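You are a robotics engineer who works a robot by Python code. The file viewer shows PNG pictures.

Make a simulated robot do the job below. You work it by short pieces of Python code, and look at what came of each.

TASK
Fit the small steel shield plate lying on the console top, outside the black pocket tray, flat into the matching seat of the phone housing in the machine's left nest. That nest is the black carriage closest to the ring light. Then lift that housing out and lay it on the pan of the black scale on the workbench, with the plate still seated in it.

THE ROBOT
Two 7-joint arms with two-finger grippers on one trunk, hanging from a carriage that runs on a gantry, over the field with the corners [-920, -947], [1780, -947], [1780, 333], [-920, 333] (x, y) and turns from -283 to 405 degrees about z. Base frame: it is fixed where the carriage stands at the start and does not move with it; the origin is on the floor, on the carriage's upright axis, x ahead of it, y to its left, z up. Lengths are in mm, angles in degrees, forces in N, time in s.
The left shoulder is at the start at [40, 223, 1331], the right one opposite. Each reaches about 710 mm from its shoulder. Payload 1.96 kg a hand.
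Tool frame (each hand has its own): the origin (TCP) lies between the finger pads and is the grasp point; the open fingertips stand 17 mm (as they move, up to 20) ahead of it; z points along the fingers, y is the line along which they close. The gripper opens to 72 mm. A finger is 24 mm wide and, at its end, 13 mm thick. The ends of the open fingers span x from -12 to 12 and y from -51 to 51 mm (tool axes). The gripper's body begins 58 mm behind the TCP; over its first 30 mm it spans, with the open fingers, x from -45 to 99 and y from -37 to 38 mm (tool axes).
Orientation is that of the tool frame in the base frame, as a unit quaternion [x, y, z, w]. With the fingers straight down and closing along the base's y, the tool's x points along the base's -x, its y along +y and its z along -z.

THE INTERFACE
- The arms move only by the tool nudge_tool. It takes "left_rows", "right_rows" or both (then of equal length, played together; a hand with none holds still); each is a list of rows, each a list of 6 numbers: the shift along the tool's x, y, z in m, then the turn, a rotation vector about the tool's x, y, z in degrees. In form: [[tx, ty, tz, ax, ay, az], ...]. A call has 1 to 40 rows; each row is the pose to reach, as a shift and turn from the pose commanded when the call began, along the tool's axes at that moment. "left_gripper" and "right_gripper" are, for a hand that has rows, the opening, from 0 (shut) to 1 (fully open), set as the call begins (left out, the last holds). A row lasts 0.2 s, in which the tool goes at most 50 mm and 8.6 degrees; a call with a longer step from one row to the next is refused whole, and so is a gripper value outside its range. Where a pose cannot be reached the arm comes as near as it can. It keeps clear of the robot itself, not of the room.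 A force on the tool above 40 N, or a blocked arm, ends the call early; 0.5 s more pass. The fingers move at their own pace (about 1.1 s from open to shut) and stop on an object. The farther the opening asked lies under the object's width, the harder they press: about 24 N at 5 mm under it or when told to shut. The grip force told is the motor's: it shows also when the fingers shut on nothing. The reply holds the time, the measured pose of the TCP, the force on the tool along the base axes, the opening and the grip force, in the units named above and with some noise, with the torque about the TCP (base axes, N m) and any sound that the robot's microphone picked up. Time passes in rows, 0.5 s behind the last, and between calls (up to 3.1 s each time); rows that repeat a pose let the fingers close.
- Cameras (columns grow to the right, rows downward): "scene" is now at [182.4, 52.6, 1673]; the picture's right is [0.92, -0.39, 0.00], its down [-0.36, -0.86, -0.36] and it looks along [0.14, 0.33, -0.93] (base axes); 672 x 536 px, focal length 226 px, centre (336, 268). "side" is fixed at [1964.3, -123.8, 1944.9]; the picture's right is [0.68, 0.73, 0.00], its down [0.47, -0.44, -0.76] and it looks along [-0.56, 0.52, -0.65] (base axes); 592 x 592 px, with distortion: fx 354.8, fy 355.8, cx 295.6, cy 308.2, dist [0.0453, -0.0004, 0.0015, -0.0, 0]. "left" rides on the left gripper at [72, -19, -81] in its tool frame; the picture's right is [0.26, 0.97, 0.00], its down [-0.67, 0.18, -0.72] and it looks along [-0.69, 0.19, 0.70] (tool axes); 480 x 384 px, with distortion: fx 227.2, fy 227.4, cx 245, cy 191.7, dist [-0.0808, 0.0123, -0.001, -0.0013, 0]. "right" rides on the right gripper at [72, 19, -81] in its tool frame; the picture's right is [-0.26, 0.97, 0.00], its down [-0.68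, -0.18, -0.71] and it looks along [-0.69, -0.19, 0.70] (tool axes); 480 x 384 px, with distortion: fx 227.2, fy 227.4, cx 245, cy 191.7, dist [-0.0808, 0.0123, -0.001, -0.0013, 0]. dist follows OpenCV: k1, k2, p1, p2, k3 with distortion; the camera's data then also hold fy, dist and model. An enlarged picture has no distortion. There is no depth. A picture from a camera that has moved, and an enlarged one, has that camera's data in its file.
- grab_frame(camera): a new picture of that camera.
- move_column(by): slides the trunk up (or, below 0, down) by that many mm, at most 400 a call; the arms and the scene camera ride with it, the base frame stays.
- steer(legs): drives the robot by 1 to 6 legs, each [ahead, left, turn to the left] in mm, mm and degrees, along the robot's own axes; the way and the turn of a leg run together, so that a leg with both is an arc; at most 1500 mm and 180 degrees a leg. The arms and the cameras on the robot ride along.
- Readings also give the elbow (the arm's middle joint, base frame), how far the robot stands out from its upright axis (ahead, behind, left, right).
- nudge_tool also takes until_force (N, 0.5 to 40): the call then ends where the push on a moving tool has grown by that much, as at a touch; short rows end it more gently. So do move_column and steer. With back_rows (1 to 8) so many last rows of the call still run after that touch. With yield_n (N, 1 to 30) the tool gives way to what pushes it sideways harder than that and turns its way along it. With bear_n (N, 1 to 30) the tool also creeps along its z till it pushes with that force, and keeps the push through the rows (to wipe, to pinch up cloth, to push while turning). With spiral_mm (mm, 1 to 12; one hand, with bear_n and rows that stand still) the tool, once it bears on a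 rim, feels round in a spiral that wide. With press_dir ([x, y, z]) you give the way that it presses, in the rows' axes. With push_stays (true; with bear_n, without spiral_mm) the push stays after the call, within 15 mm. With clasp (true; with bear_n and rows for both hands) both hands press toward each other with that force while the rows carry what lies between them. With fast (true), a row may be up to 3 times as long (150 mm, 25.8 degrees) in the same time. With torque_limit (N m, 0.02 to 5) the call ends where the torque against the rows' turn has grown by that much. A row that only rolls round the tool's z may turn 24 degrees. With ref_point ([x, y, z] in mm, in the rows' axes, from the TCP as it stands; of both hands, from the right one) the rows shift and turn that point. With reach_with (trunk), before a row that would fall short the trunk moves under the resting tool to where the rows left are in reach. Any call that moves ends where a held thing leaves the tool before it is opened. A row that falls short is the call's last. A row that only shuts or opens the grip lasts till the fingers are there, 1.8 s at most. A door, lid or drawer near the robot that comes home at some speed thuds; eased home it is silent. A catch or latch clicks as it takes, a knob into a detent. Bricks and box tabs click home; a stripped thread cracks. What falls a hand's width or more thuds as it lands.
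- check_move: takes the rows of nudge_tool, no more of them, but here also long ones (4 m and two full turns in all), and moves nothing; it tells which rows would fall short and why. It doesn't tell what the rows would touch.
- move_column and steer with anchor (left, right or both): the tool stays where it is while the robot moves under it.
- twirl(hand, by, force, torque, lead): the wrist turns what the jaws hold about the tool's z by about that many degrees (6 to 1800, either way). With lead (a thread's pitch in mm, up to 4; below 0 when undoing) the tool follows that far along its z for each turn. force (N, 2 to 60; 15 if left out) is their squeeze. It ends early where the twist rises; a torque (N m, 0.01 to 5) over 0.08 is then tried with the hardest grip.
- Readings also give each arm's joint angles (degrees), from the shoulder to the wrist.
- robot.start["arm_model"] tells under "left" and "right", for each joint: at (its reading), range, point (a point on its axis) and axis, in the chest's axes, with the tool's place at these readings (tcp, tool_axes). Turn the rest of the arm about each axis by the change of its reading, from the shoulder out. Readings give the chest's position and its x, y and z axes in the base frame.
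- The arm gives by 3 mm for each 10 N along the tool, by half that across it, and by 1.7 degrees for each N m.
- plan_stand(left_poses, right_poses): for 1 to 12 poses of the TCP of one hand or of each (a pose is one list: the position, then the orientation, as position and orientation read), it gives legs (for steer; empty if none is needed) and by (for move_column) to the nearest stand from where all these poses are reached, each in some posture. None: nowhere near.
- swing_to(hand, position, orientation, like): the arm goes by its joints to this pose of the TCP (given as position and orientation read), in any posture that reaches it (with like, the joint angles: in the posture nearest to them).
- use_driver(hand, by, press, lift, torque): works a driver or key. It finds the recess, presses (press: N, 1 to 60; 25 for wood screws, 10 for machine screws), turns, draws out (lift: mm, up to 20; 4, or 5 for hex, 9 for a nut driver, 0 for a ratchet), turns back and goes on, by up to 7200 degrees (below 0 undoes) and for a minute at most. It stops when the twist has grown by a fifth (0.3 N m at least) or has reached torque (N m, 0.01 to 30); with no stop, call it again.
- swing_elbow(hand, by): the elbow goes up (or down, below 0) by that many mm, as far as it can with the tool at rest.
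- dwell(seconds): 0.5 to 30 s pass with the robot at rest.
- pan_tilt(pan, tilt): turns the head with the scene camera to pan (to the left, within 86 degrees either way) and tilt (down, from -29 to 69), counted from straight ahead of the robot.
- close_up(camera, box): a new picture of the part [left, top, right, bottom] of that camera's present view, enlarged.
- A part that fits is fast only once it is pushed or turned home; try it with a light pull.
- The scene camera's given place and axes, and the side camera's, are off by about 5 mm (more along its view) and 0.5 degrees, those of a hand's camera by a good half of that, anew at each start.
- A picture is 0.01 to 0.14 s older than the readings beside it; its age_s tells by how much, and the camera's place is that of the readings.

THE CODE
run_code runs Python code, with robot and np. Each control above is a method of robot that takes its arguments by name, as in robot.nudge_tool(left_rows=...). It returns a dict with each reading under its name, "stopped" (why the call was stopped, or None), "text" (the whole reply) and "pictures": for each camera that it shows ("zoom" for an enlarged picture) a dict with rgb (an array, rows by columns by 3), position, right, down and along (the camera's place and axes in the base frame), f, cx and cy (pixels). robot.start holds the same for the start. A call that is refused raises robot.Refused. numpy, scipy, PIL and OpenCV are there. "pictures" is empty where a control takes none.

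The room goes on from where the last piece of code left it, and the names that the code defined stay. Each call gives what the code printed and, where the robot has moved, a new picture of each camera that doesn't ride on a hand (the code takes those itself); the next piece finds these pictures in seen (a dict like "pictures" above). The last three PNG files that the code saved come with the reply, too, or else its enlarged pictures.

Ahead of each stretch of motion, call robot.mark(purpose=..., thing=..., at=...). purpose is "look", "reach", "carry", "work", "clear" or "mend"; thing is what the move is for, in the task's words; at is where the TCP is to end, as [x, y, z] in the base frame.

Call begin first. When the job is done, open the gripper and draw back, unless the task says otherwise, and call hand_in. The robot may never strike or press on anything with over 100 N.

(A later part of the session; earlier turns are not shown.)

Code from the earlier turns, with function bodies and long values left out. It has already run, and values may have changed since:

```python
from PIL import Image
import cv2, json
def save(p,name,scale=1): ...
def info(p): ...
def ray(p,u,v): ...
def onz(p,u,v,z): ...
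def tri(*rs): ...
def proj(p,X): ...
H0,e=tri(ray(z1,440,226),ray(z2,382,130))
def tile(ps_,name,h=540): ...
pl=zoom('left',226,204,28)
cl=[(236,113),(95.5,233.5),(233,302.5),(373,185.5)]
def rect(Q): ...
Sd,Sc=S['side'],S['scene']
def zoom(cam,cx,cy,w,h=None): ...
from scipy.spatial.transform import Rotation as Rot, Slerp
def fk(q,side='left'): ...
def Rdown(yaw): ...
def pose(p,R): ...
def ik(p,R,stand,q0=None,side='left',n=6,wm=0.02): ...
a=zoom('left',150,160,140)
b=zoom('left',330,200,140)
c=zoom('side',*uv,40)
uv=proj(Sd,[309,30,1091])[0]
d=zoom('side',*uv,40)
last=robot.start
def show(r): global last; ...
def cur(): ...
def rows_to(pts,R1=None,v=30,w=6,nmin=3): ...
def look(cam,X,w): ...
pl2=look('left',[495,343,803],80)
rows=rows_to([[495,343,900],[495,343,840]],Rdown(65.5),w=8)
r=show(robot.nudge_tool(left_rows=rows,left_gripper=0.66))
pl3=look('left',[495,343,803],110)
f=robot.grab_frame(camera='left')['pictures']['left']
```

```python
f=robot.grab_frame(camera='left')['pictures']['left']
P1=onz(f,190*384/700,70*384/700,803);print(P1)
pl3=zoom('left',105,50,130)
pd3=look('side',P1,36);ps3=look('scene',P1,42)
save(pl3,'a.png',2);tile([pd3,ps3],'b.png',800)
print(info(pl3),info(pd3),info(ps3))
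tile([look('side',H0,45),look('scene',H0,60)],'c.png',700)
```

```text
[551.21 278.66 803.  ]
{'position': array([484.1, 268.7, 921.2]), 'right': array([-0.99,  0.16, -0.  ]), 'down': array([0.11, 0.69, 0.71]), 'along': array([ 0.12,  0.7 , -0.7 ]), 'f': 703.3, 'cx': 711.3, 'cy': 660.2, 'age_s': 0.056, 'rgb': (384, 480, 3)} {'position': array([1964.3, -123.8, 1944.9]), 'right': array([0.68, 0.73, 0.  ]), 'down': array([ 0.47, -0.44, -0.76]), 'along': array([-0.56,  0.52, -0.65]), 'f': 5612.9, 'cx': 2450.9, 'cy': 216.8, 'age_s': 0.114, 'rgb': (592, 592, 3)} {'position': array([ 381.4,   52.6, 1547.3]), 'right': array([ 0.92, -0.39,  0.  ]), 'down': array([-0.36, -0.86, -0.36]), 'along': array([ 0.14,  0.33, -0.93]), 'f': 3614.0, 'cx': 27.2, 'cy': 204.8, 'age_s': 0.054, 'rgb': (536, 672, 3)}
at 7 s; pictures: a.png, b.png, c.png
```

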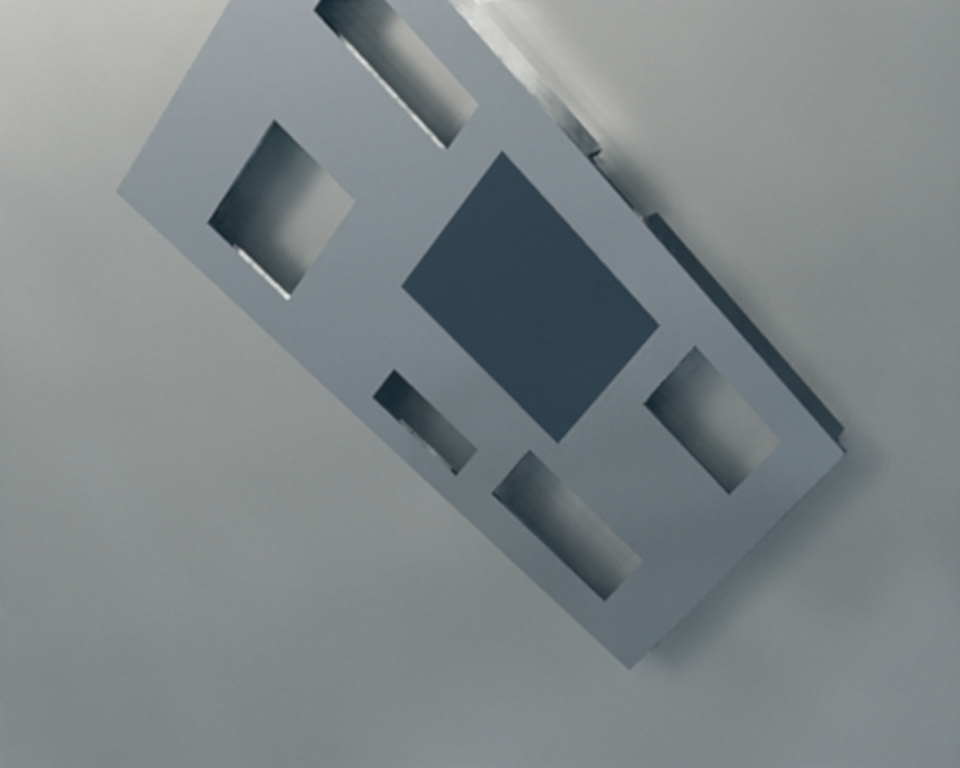

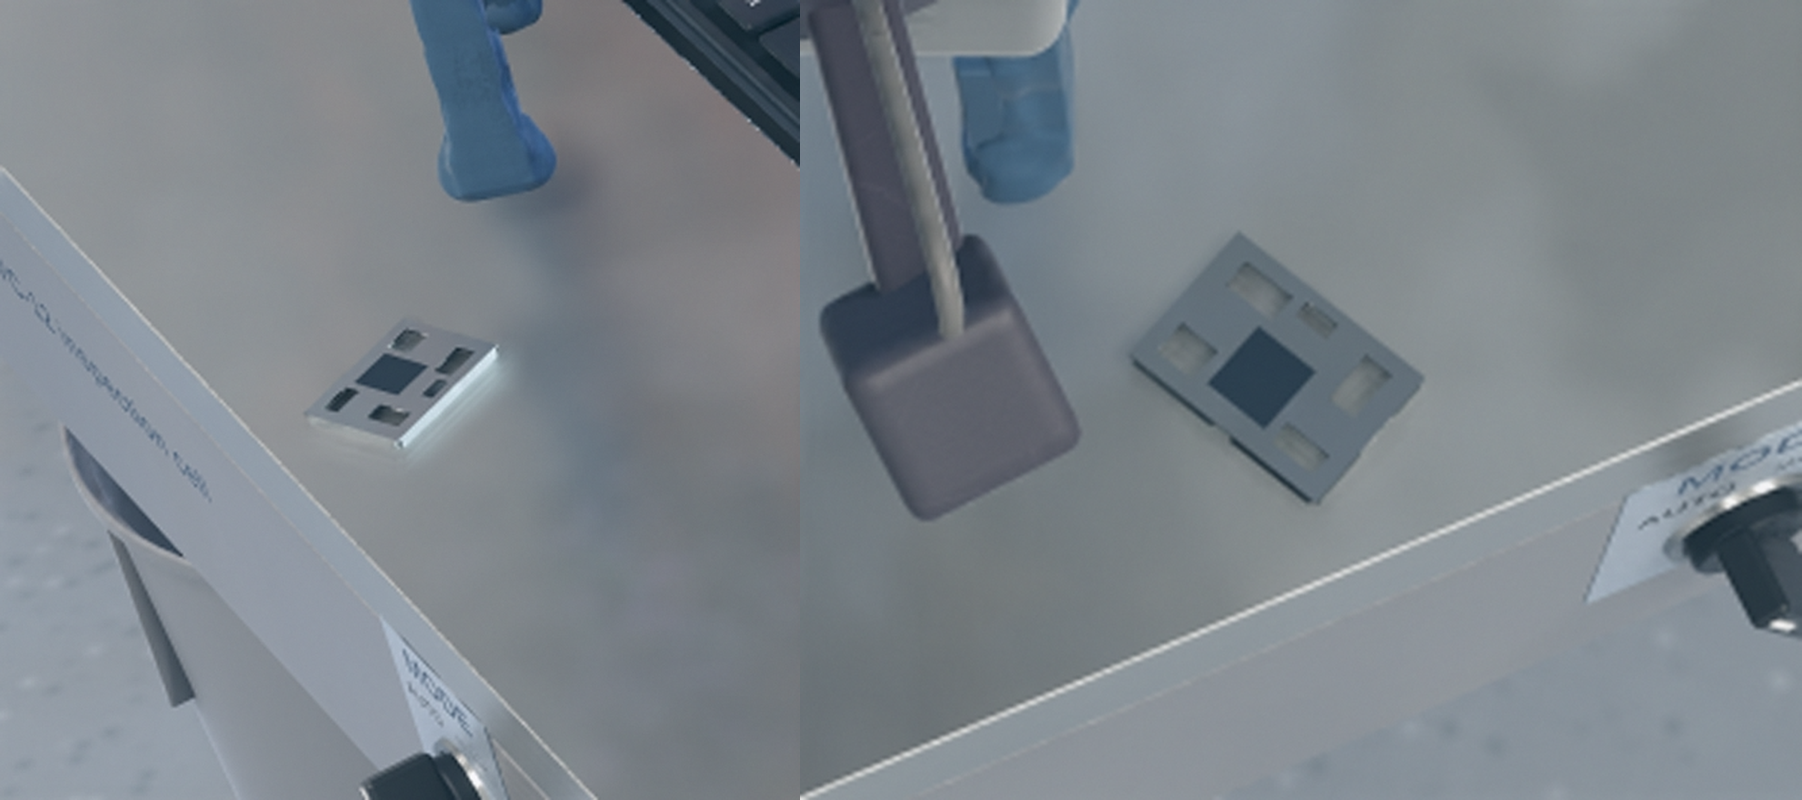

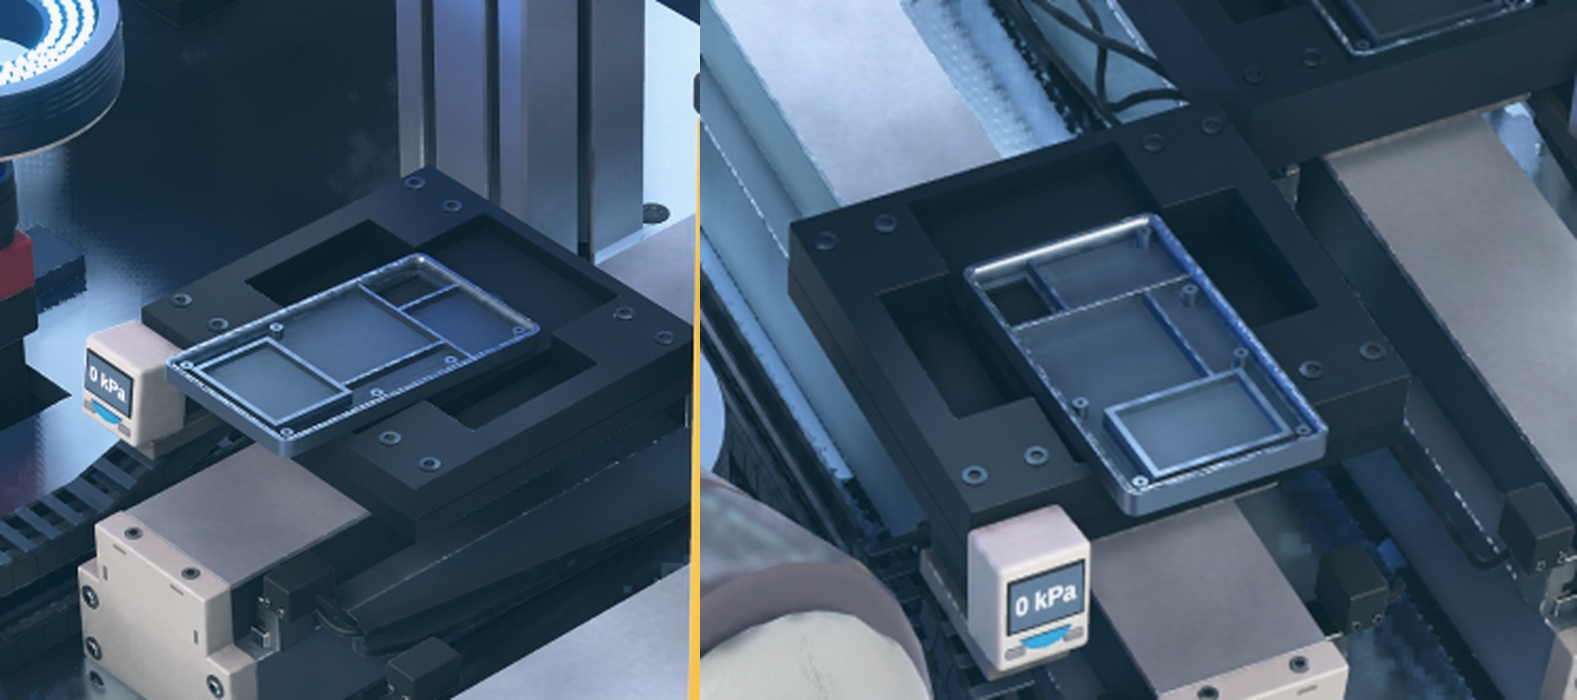

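```python
k=800/536;k2=800/592
cs3=[((u-800)/k,v/k) for u,v in [(1133,353),(1319,501),(1424,379),(1240,232)]]
cd3=[(u/k2,v/k2) for u,v in [(406,315),(305,413),(399,443),(499,344)]]
cl3=[(847/2,452/2),None,(117/2,191/2),(629/2,669/2)]
for a,b,c in zip(cs3,cd3,cl3):
    rs=[ray(ps3,*a),ray(pd3,*b)]+([ray(pl3,*c)] if c else [])
    print(tri(*rs))
cl2=[(u/2,v/2) for u,v in [(518,203),(262,434),(471,557),(726,346)]]
print('old',[tri(ray(pl,*a),ray(pl2,*b)) for a,b in zip(cl,cl2)])
for z in (802,803,805):
    print(z,rect([onz(ps3,*a,z) for a in cs3]));print(rect([onz(pd3,*a,z) for a in cd3]))
    A,C,D=[onz(pl3,*cl3[i],z) for i in (0,2,3)];print(rect([A,A+C-D,C,D]))
    print('old',rect([onz(pl2,*a,z) for a in cl2]))
```

```text
(array([529.97, 291.84, 807.4 ]), [1.76, 0.33, 2.06])
(array([545.86, 260.74, 807.24]), [1.37, 1.37])
(array([568.71, 270.84, 806.85]), [2.55, 0.88, 2.11])
(array([553.25, 303.23, 806.79]), [1.82, 0.17, 1.83])
old [(array([470.12, 339.16, 807.2 ]), [0.04, 0.04]), (array([503.03, 323.93, 806.91]), [0.0, 0.0]), (array([513.44, 347.72, 807.26]), [0.04, 0.04]), (array([481.5 , 362.75, 806.38]), [0.0, 0.0])]
802 {'c': array([550.6 , 285.16, 802.  ]), 'L': array([35.36, 24.93, 35.35, 25.27]), 'ang': array([ -63.91,   26.74,  115.54, -153.29])}
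{'c': array([543.68, 283.05, 802.  ]), 'L': array([36.91, 26.64, 36.94, 26.61]), 'ang': array([ -63.54,   24.19,  116.51, -155.75])}
{'c': array([551.95, 279.79, 802.  ]), 'L': array([37.76, 27.44, 37.76, 27.44]), 'ang': array([ -64.08,   25.61,  115.92, -154.39])}
old {'c': array([496.22, 344.77, 802.  ]), 'L': array([37.04, 26.84, 36.77, 26.39]), 'ang': array([ -25.01,   65.82,  155.69, -114.76])}
803 {'c': array([550.37, 284.85, 803.  ]), 'L': array([35.31, 24.89, 35.3 , 25.23]), 'ang': array([ -63.91,   26.74,  115.54, -153.29])}
{'c': array([544.93, 282.69, 803.  ]), 'L': array([36.88, 26.62, 36.91, 26.58]), 'ang': array([ -63.54,   24.19,  116.51, -155.75])}
{'c': array([551.38, 279.7 , 803.  ]), 'L': array([37.44, 27.21, 37.44, 27.21]), 'ang': array([ -64.08,   25.61,  115.92, -154.39])}
old {'c': array([495.37, 344.48, 803.  ]), 'L': array([36.85, 26.7 , 36.58, 26.25]), 'ang': array([ -25.01,   65.82,  155.69, -114.76])}
805 {'c': array([549.91, 284.23, 805.  ]), 'L': array([35.21, 24.83, 35.2 , 25.16]), 'ang': array([ -63.91,   26.74,  115.54, -153.29])}
{'c': array([547.41, 281.98, 805.  ]), 'L': array([36.81, 26.57, 36.84, 26.54]), 'ang': array([ -63.54,   24.19,  116.51, -155.75])}
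{'c': array([550.25, 279.51, 805.  ]), 'L': array([36.81, 26.75, 36.81, 26.75]), 'ang': array([ -64.08,   25.61,  115.92, -154.39])}
old {'c': array([493.67, 343.91, 805.  ]), 'L': array([36.47, 26.42, 36.2 , 25.98]), 'ang': array([ -25.01,   65.82,  155.69, -114.76])}
at 7 s; pictures: none, as the robot has not moved
```

```python
robot.mark(purpose='reach',thing='shield plate',at=[549,280.5,824])
r=show(robot.nudge_tool(left_rows=rows_to([[540,291,843],[549,280.5,834]],Rdown(26),w=7.5)))
P1=np.array([549,280,807.])
pl4=look('left',P1,130)
f=robot.grab_frame(camera='left')['pictures']['left']
pd4=look('side',P1+[0,0,10],36);ps4=look('scene',P1,42)
save(pl4,'a.png',2);tile([pd4,ps4],'b.png',800);save(f,'c.png',2)
```

```text
t 9.7 stop None | p [547.5, 279.1, 833.9] ypr [26.02  0.    0.  ] F [-0.4, 0.6, 0.1] gap 48.1 gf 0.0 q [111.5, 8.4, -5.0, 104.1, -1.7, -7.3, 16.4] base [199.4, 1.8, -0.1] 1206.3 {}
at 10 s; pictures: scene, side, a.png, b.png, c.png
```

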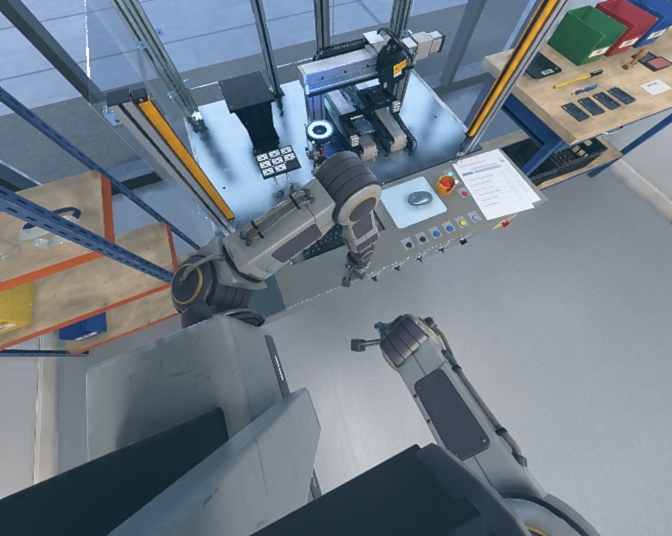

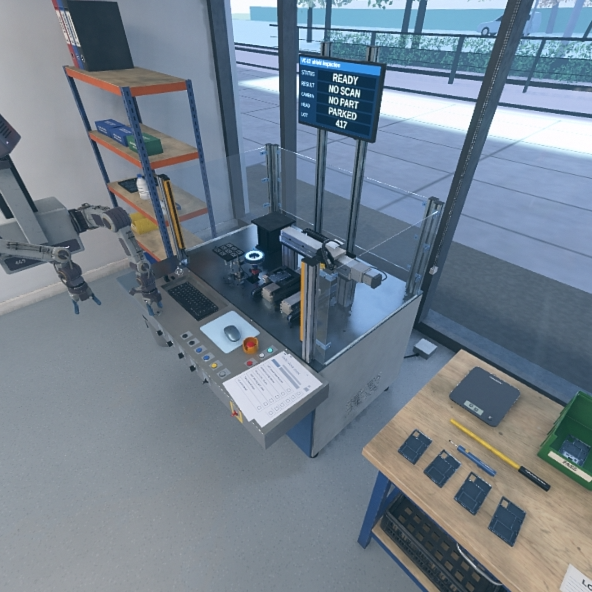

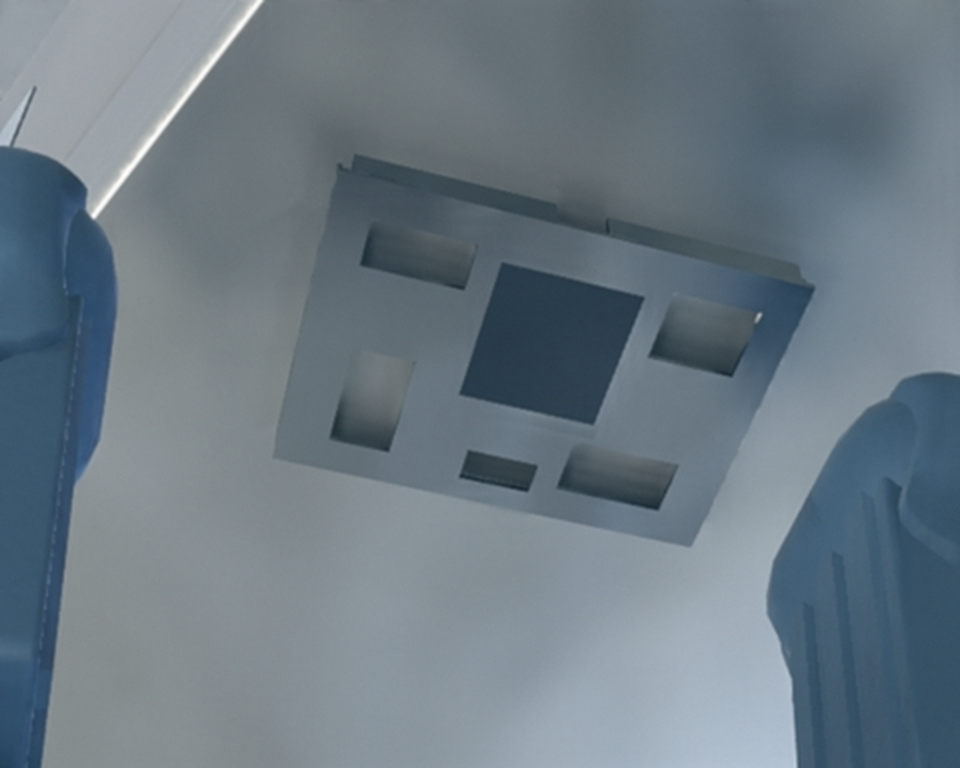

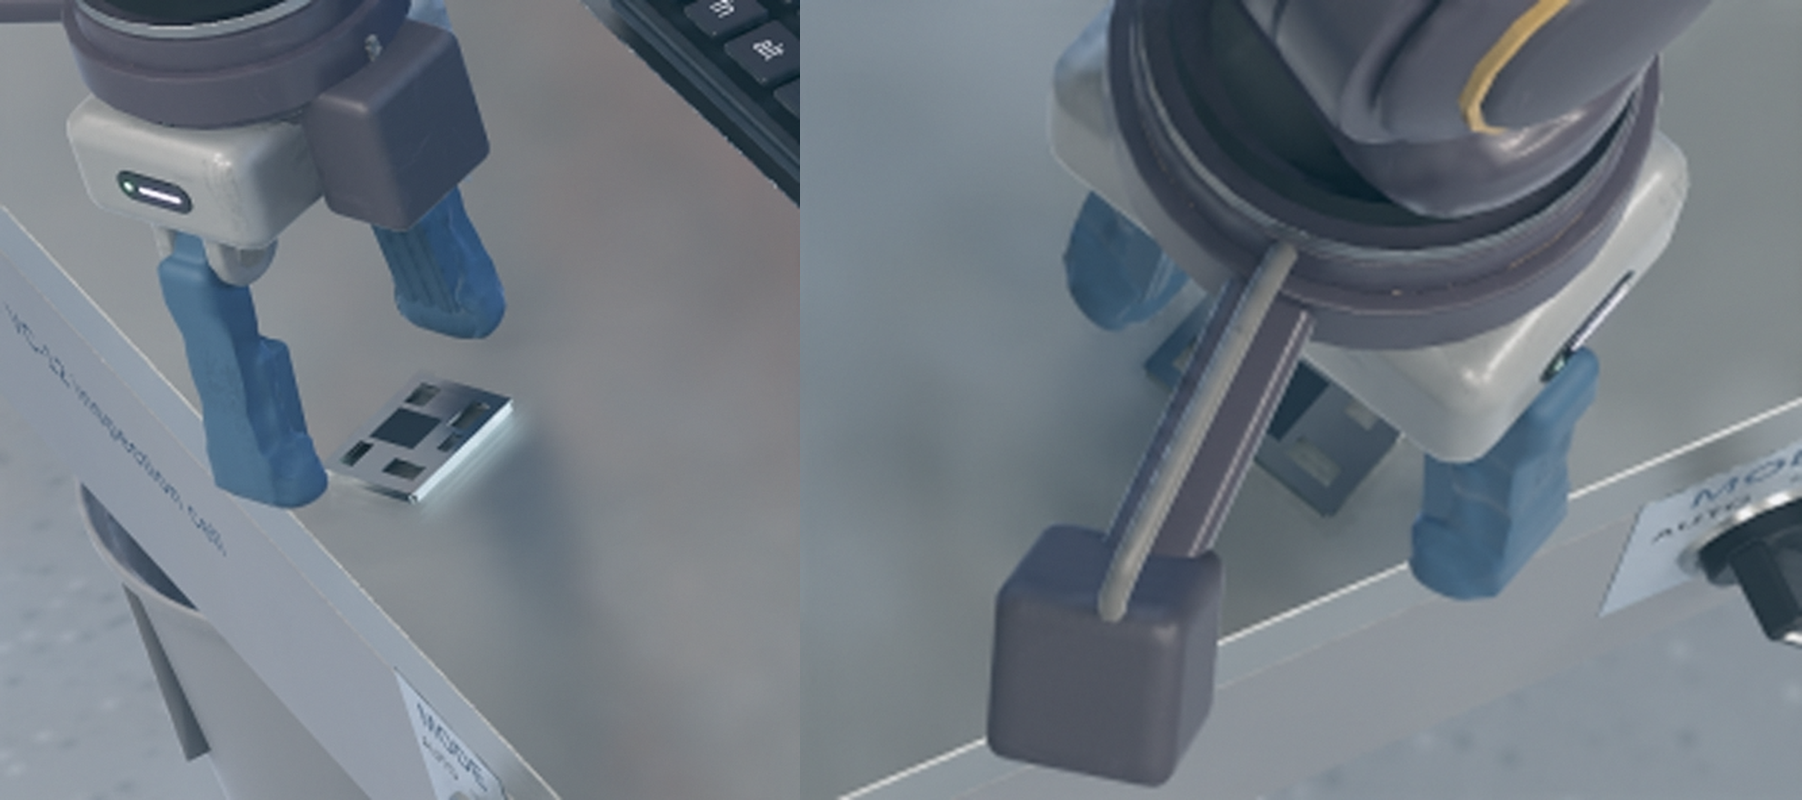

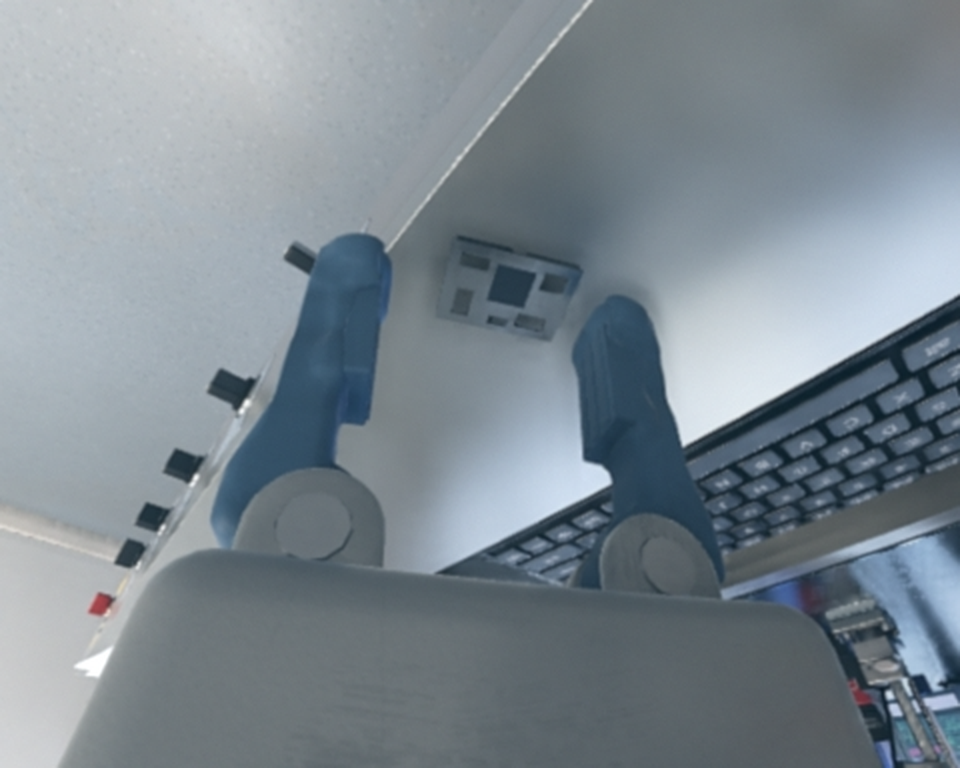

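```python
for i in range(3):
    g=robot.grab_frame(camera='left');print({k:v for k,v in g.items() if k.startswith('left_p') or k=='t' or k=='left_force'},g['pictures']['left']['position'])
cl4=[(u/2,v/2) for u,v in [(815,288),(338,167),(273,458),(691,547)]]
for z in (805,806,807,808):print(z,rect([onz(pl4,*a,z) for a in cl4]))
print([tri(ray(pl3,*cl3[i]),ray(pl4,*cl4[i])) for i in (0,2,3)])
p,R=cur()
print('cam in tool',R.T@(pl4['position']-p))
def tray(pic,u,v):
    p,R=cur();o,d=ray(pic,u,v);return R.T@(o-p),R.T@d
def sym(pic,a,b):
    o,d1=tray(pic,*a);_,d2=tray(pic,*b)
    for x in (8,10,12): print(x,o+d1*(x-o[0])/d1[0],o+d2*(x-o[0])/d2[0])
sym(f,(313/2,524/2),(668/2,564/2))
for uv in [(117/2,300/2),(790/2,530/2),(840/2,435/2)]:
    o,d=tray(pl4,*uv);print([o+d*(z-o[2])/d[2] for z in (11,14)])
# skirt height
T0=onz(pl4,608/2,233/2,807);o,d=ray(pl4,609/2,219/2);print(tri((o,d),(T0,np.array([0,0,1.]))))
```

```text
{} [492.4 230.1 914.9]
{} [492.4 230.1 914.9]
{} [492.4 230.1 914.9]
805 {'c': array([546.3 , 283.26, 805.  ]), 'L': array([37.05, 26.88, 36.91, 26.67]), 'ang': array([ -64.47,   26.12,  115.85, -154.18])}
806 {'c': array([545.8 , 282.77, 806.  ]), 'L': array([36.72, 26.64, 36.58, 26.43]), 'ang': array([ -64.47,   26.12,  115.85, -154.18])}
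807 {'c': array([545.31, 282.29, 807.  ]), 'L': array([36.38, 26.39, 36.24, 26.19]), 'ang': array([ -64.47,   26.12,  115.85, -154.18])}
808 {'c': array([544.82, 281.81, 808.  ]), 'L': array([36.04, 26.15, 35.91, 25.94]), 'ang': array([ -64.47,   26.12,  115.85, -154.18])}
[(array([523.94, 287.68, 817.04]), [1.35, 1.35]), (array([560.19, 268.55, 816.51]), [1.31, 1.31]), (array([545.22, 297.89, 817.43]), [1.34, 1.34])]
cam in tool [ 71.01 -19.87 -81.  ]
8 [  8.   -28.74 -51.22] [  8.    27.54 -51.08]
10 [ 10.   -28.46 -52.17] [ 10.    26.03 -52.03]
12 [ 12.   -28.17 -53.11] [ 12.    24.53 -52.98]
[array([  9.64, -26.99,  11.  ]), array([  7.64, -27.22,  14.  ])]
[array([ 3.06, 22.13, 11.  ]), array([ 0.84, 23.5 , 14.  ])]
[array([11.8 , 22.14, 11.  ]), array([ 9.87, 23.51, 14.  ])]
(array([532.47, 278.15, 805.06]), [0.09, 0.09])
at 10 s; pictures: none, as the robot has not moved
```

```python
def overlay(pic,polys,scale=2,cols=None):
    im=cv2.resize(np.ascontiguousarray(pic['rgb']),None,fx=scale,fy=scale,interpolation=cv2.INTER_CUBIC)
    for i,P in enumerate(polys):
        uv=proj(pic,P)*scale
        cv2.polylines(im,[np.round(uv*16).astype(np.int32)],True,(cols[i] if cols else (255,60,60)),1,cv2.LINE_AA,4)
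    return im
p,R=cur();pc=pl4['position']-R@[72,-19,-81];print(p,pc)
polys=[]
for s in (1,-1):
    polys.append([pc+R@np.array(v) for v in [(12,s*24,12),(-12,s*24,12),(-12,s*38,12),(12,s*38,12)]])
    polys.append([pc+R@np.array(v) for v in [(0,s*24,19),(0,s*24,-20)]])
    polys.append([pc+R@np.array(v) for v in [(0,s*37.5,-58),(0,s*37.5,-85)]])
Image.fromarray(overlay(pd4,polys)).save('a.png');Image.fromarray(overlay(ps4,polys)).save('b.png')
fz=zoom('left',240,210,330);save(fz,'c.png',3)
```

```text
[547.5 279.1 833.9] [548.77 278.75 833.9 ]
at 10 s; pictures: a.png, b.png, c.png
```

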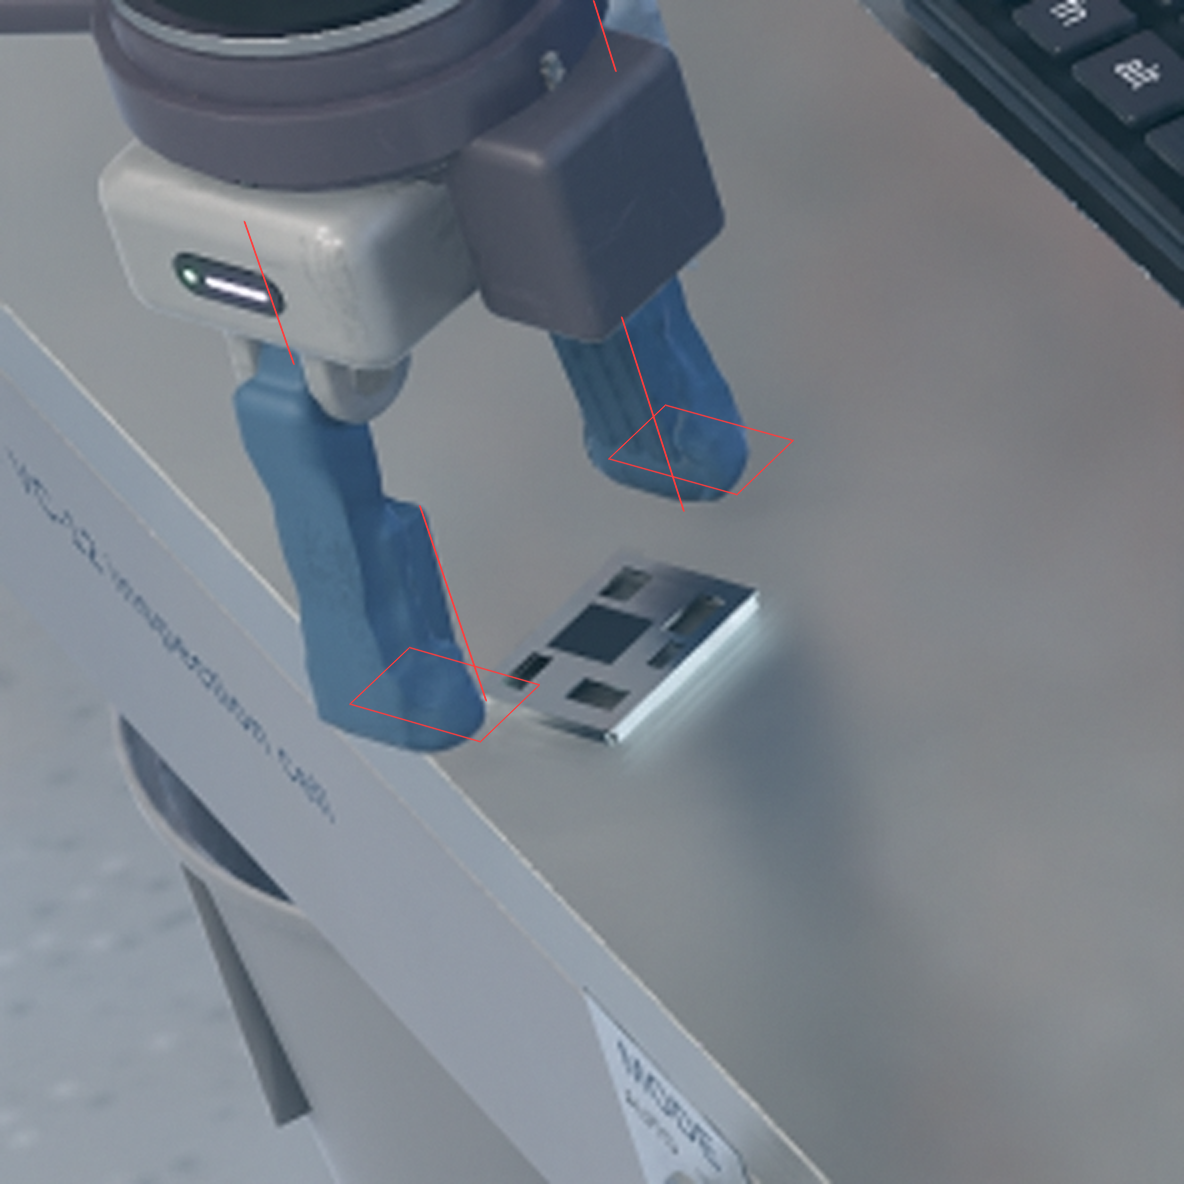

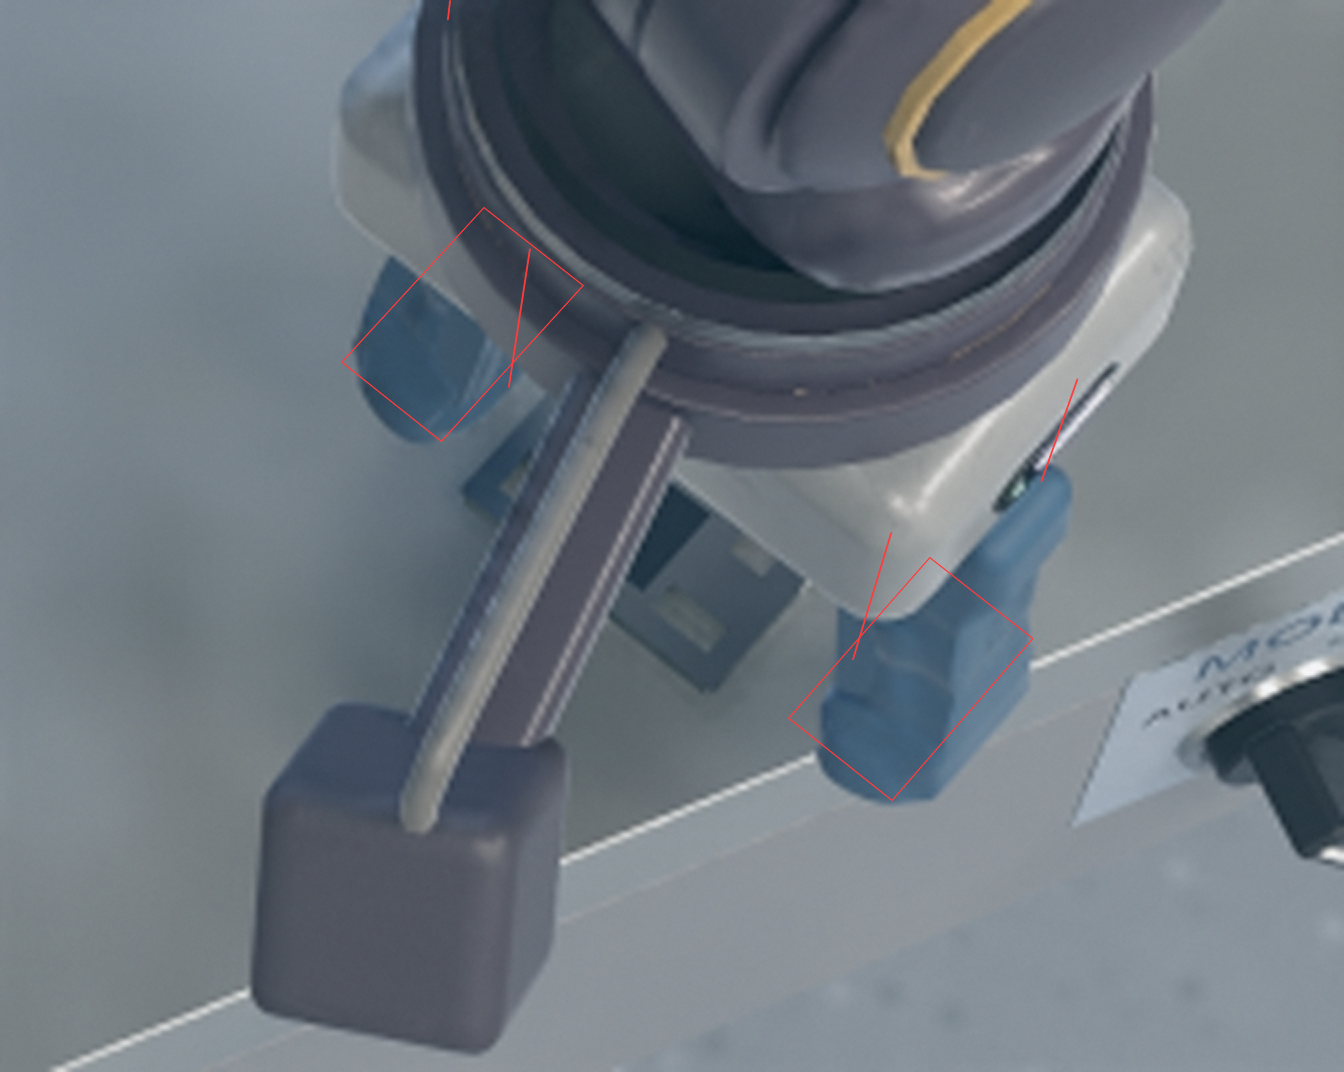

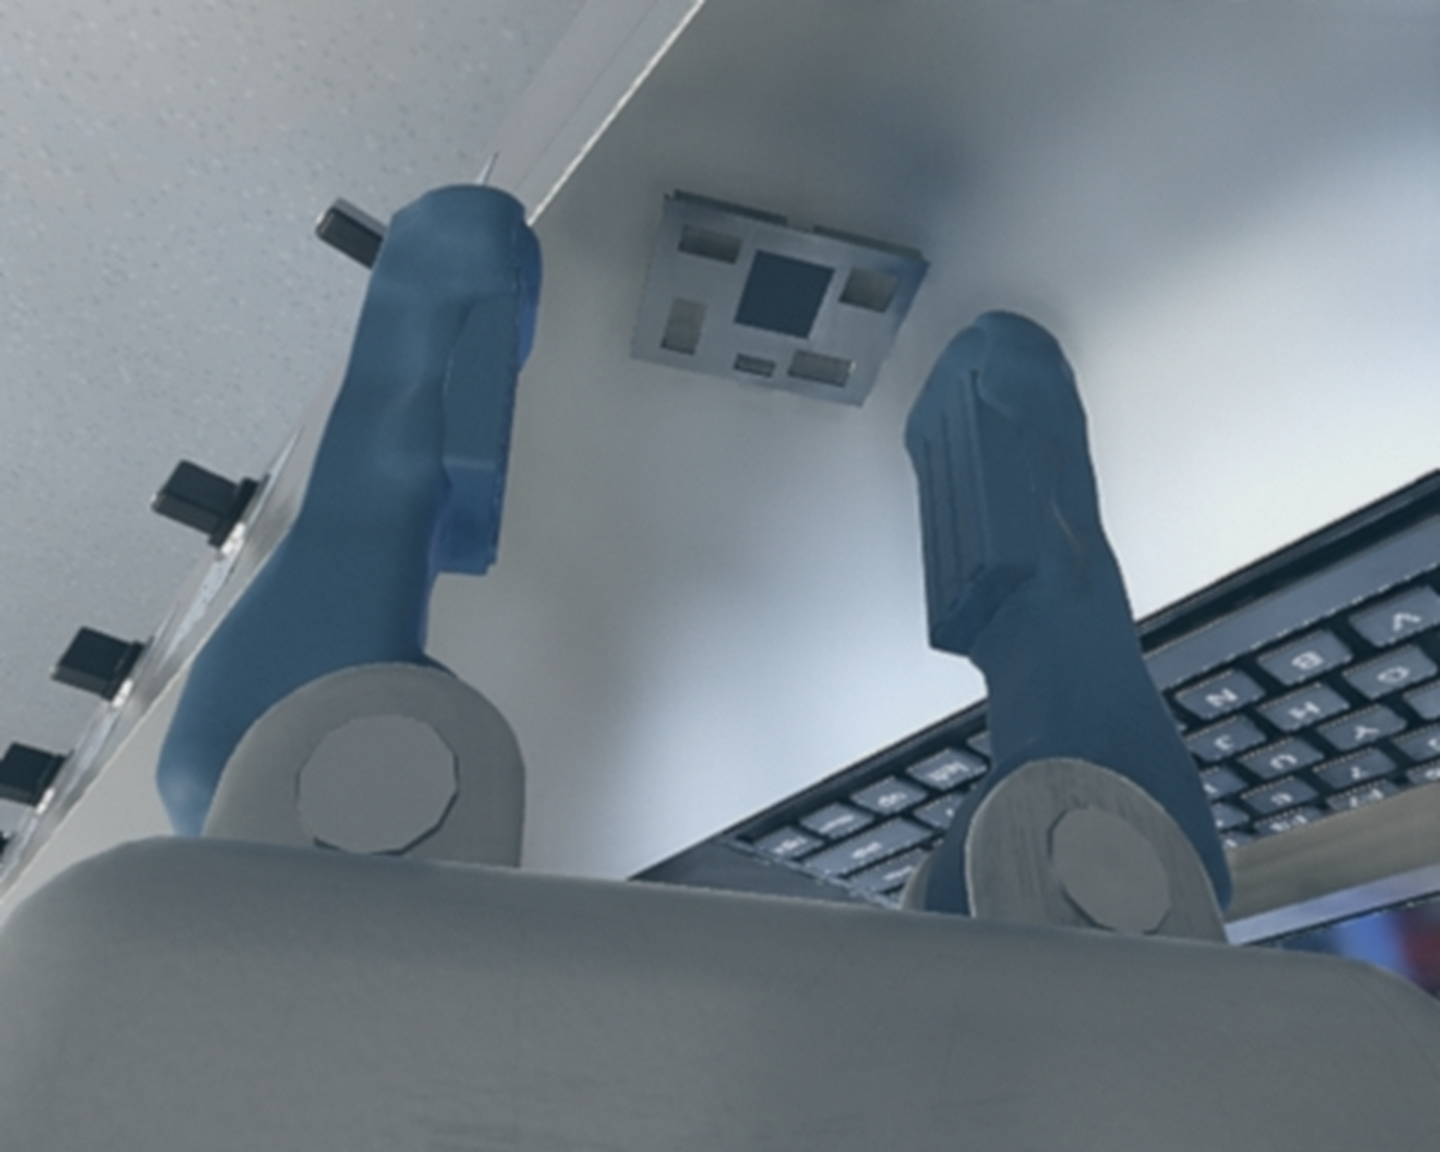

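```python
def mm(rows): return [[r[0]/1000,r[1]/1000,r[2]/1000]+[float(x) for x in (r[3:] if len(r)>3 else (0,0,0))] for r in np.array(rows,float).tolist()]
rows=[[-1.5,3,1.5],[-3,5.7,4],[-3.5,6.5,6.5],[-3.5,6.5,8]]+[[-3.5,6.5,8+0.7*i] for i in range(1,13)]
r=show(robot.nudge_tool(left_rows=mm(rows),until_force=2.5))
pl5=look('left',P1,150)
pd5=look('side',P1+[0,0,10],36)
save(pl5,'a.png',2);save(pd5,'b.png',2)
print(pl5['position']-cur()[1]@[72,-19,-81])
```

```text
t 13.6 stop stopped in row 16 (left hand): the force on the tool changed by as much as was asked; the commanded pose now lies on the row's line, as far along as the tool got | p [550.4, 286.4, 820.0] ypr [26.02  0.    0.  ] F [-0.3, 0.0, -0.3] gap 48.1 gf 0.1 q [108.5, 9.6, -5.6, 101.2, -2.3, -7.2, 15.3] base [199.4, 1.8, -0.1] 1206.2 {}
[550.77 288.45 819.7 ]
at 14 s; pictures: scene, side, a.png, b.png
```

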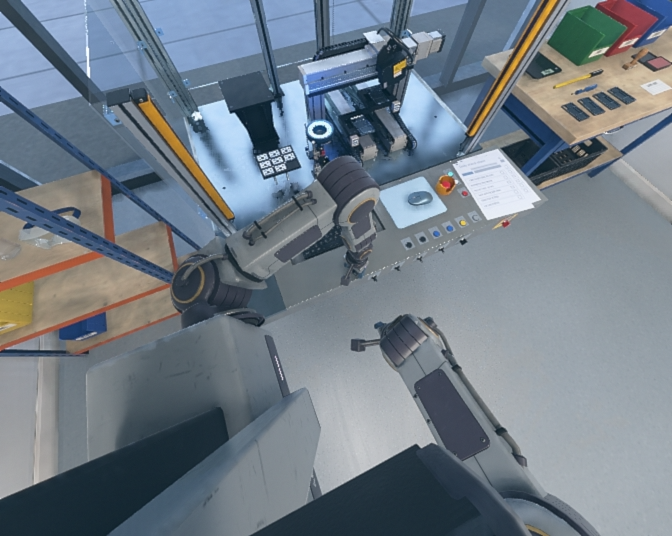

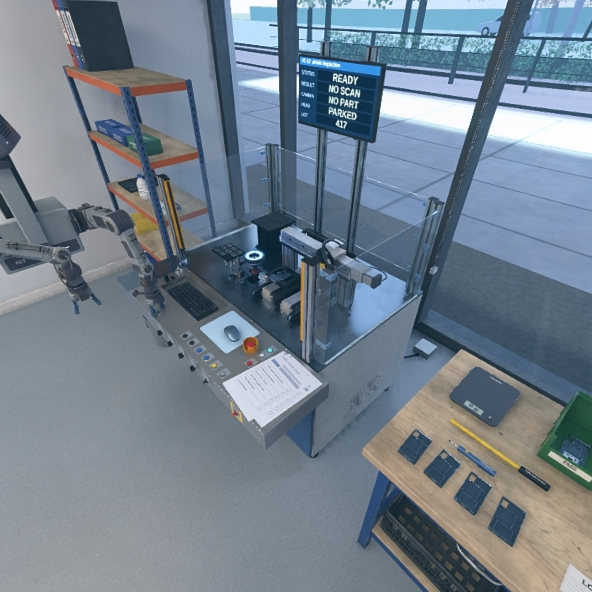

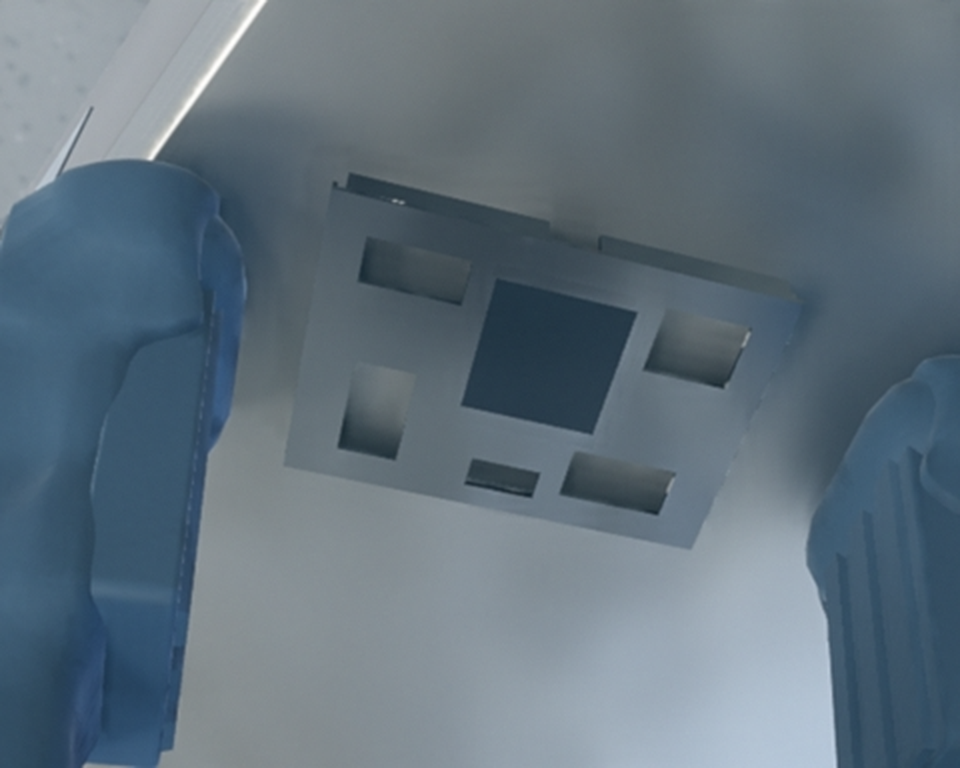

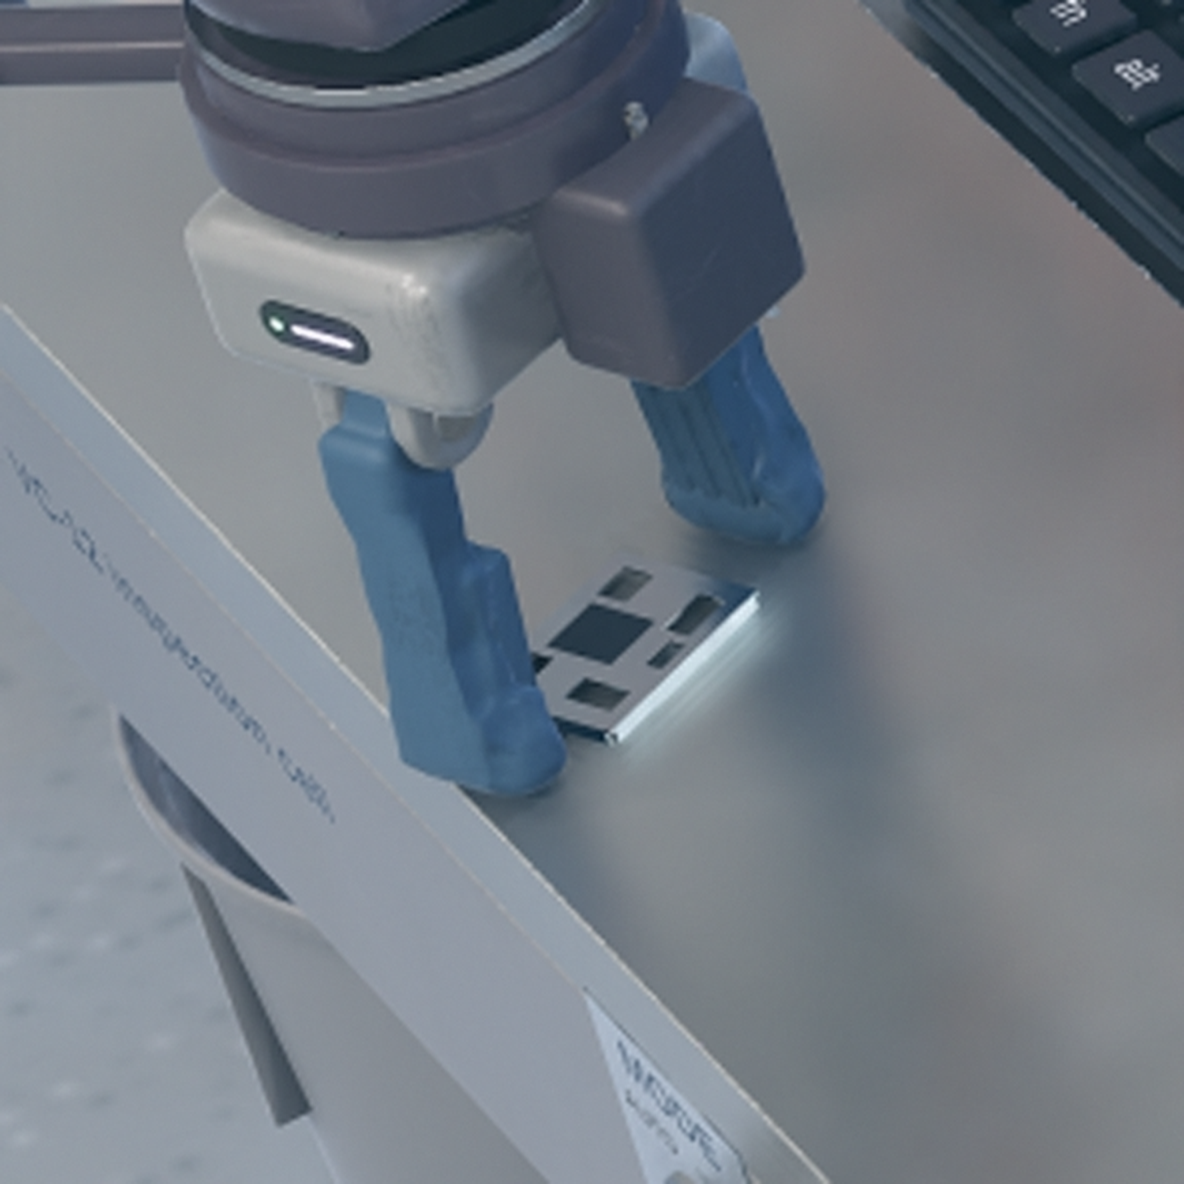

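```python
r=show(robot.nudge_tool(left_rows=mm([[0,0,0.5]]*4),left_gripper=30/72))
print(r['text'][:400])
pl6=look('left',P1,150)
pd6=look('side',P1+[0,0,10],36)
save(pl6,'a.png',2);save(pd6,'b.png',2)
```

```text
t 15.2 stop None | p [550.0, 287.6, 822.8] ypr [26.02 -0.09 -0.14] F [1.9, -2.5, 9.7] gap 28.7 gf 0.1 q [109.1, 9.6, -5.6, 101.7, -2.3, -7.1, 15.3] base [199.5, 1.7, -0.1] 1206.2 {'left_mean force': [0.69, -0.86, 10.19], 'right_mean force': [-0.32, -0.17, -0.23]}
t: 15.2
left_position: [550.0, 287.6, 822.8]
left_orientation: [-0.225, 0.974, -0.001, 0.001]
left_force: [1.9, -2.5, 9.7]
left_mean force: [0.69, -0.86, 10.19]
left_torque: [0.13, 0.05, -0.01]
left_finger_gap: 28.7
left_gripper_force: 0.1
left_joint angles: [109.1, 9.6, -5.6, 101.7, -2.3, -7.1, 15.3]
left_elbow: [489.2, 270.8, 1264.9]
right_position: [510.9, 29.4, 966.1]
right_orientation: [0.0,
at 15 s; pictures: scene, side, a.png, b.png
```

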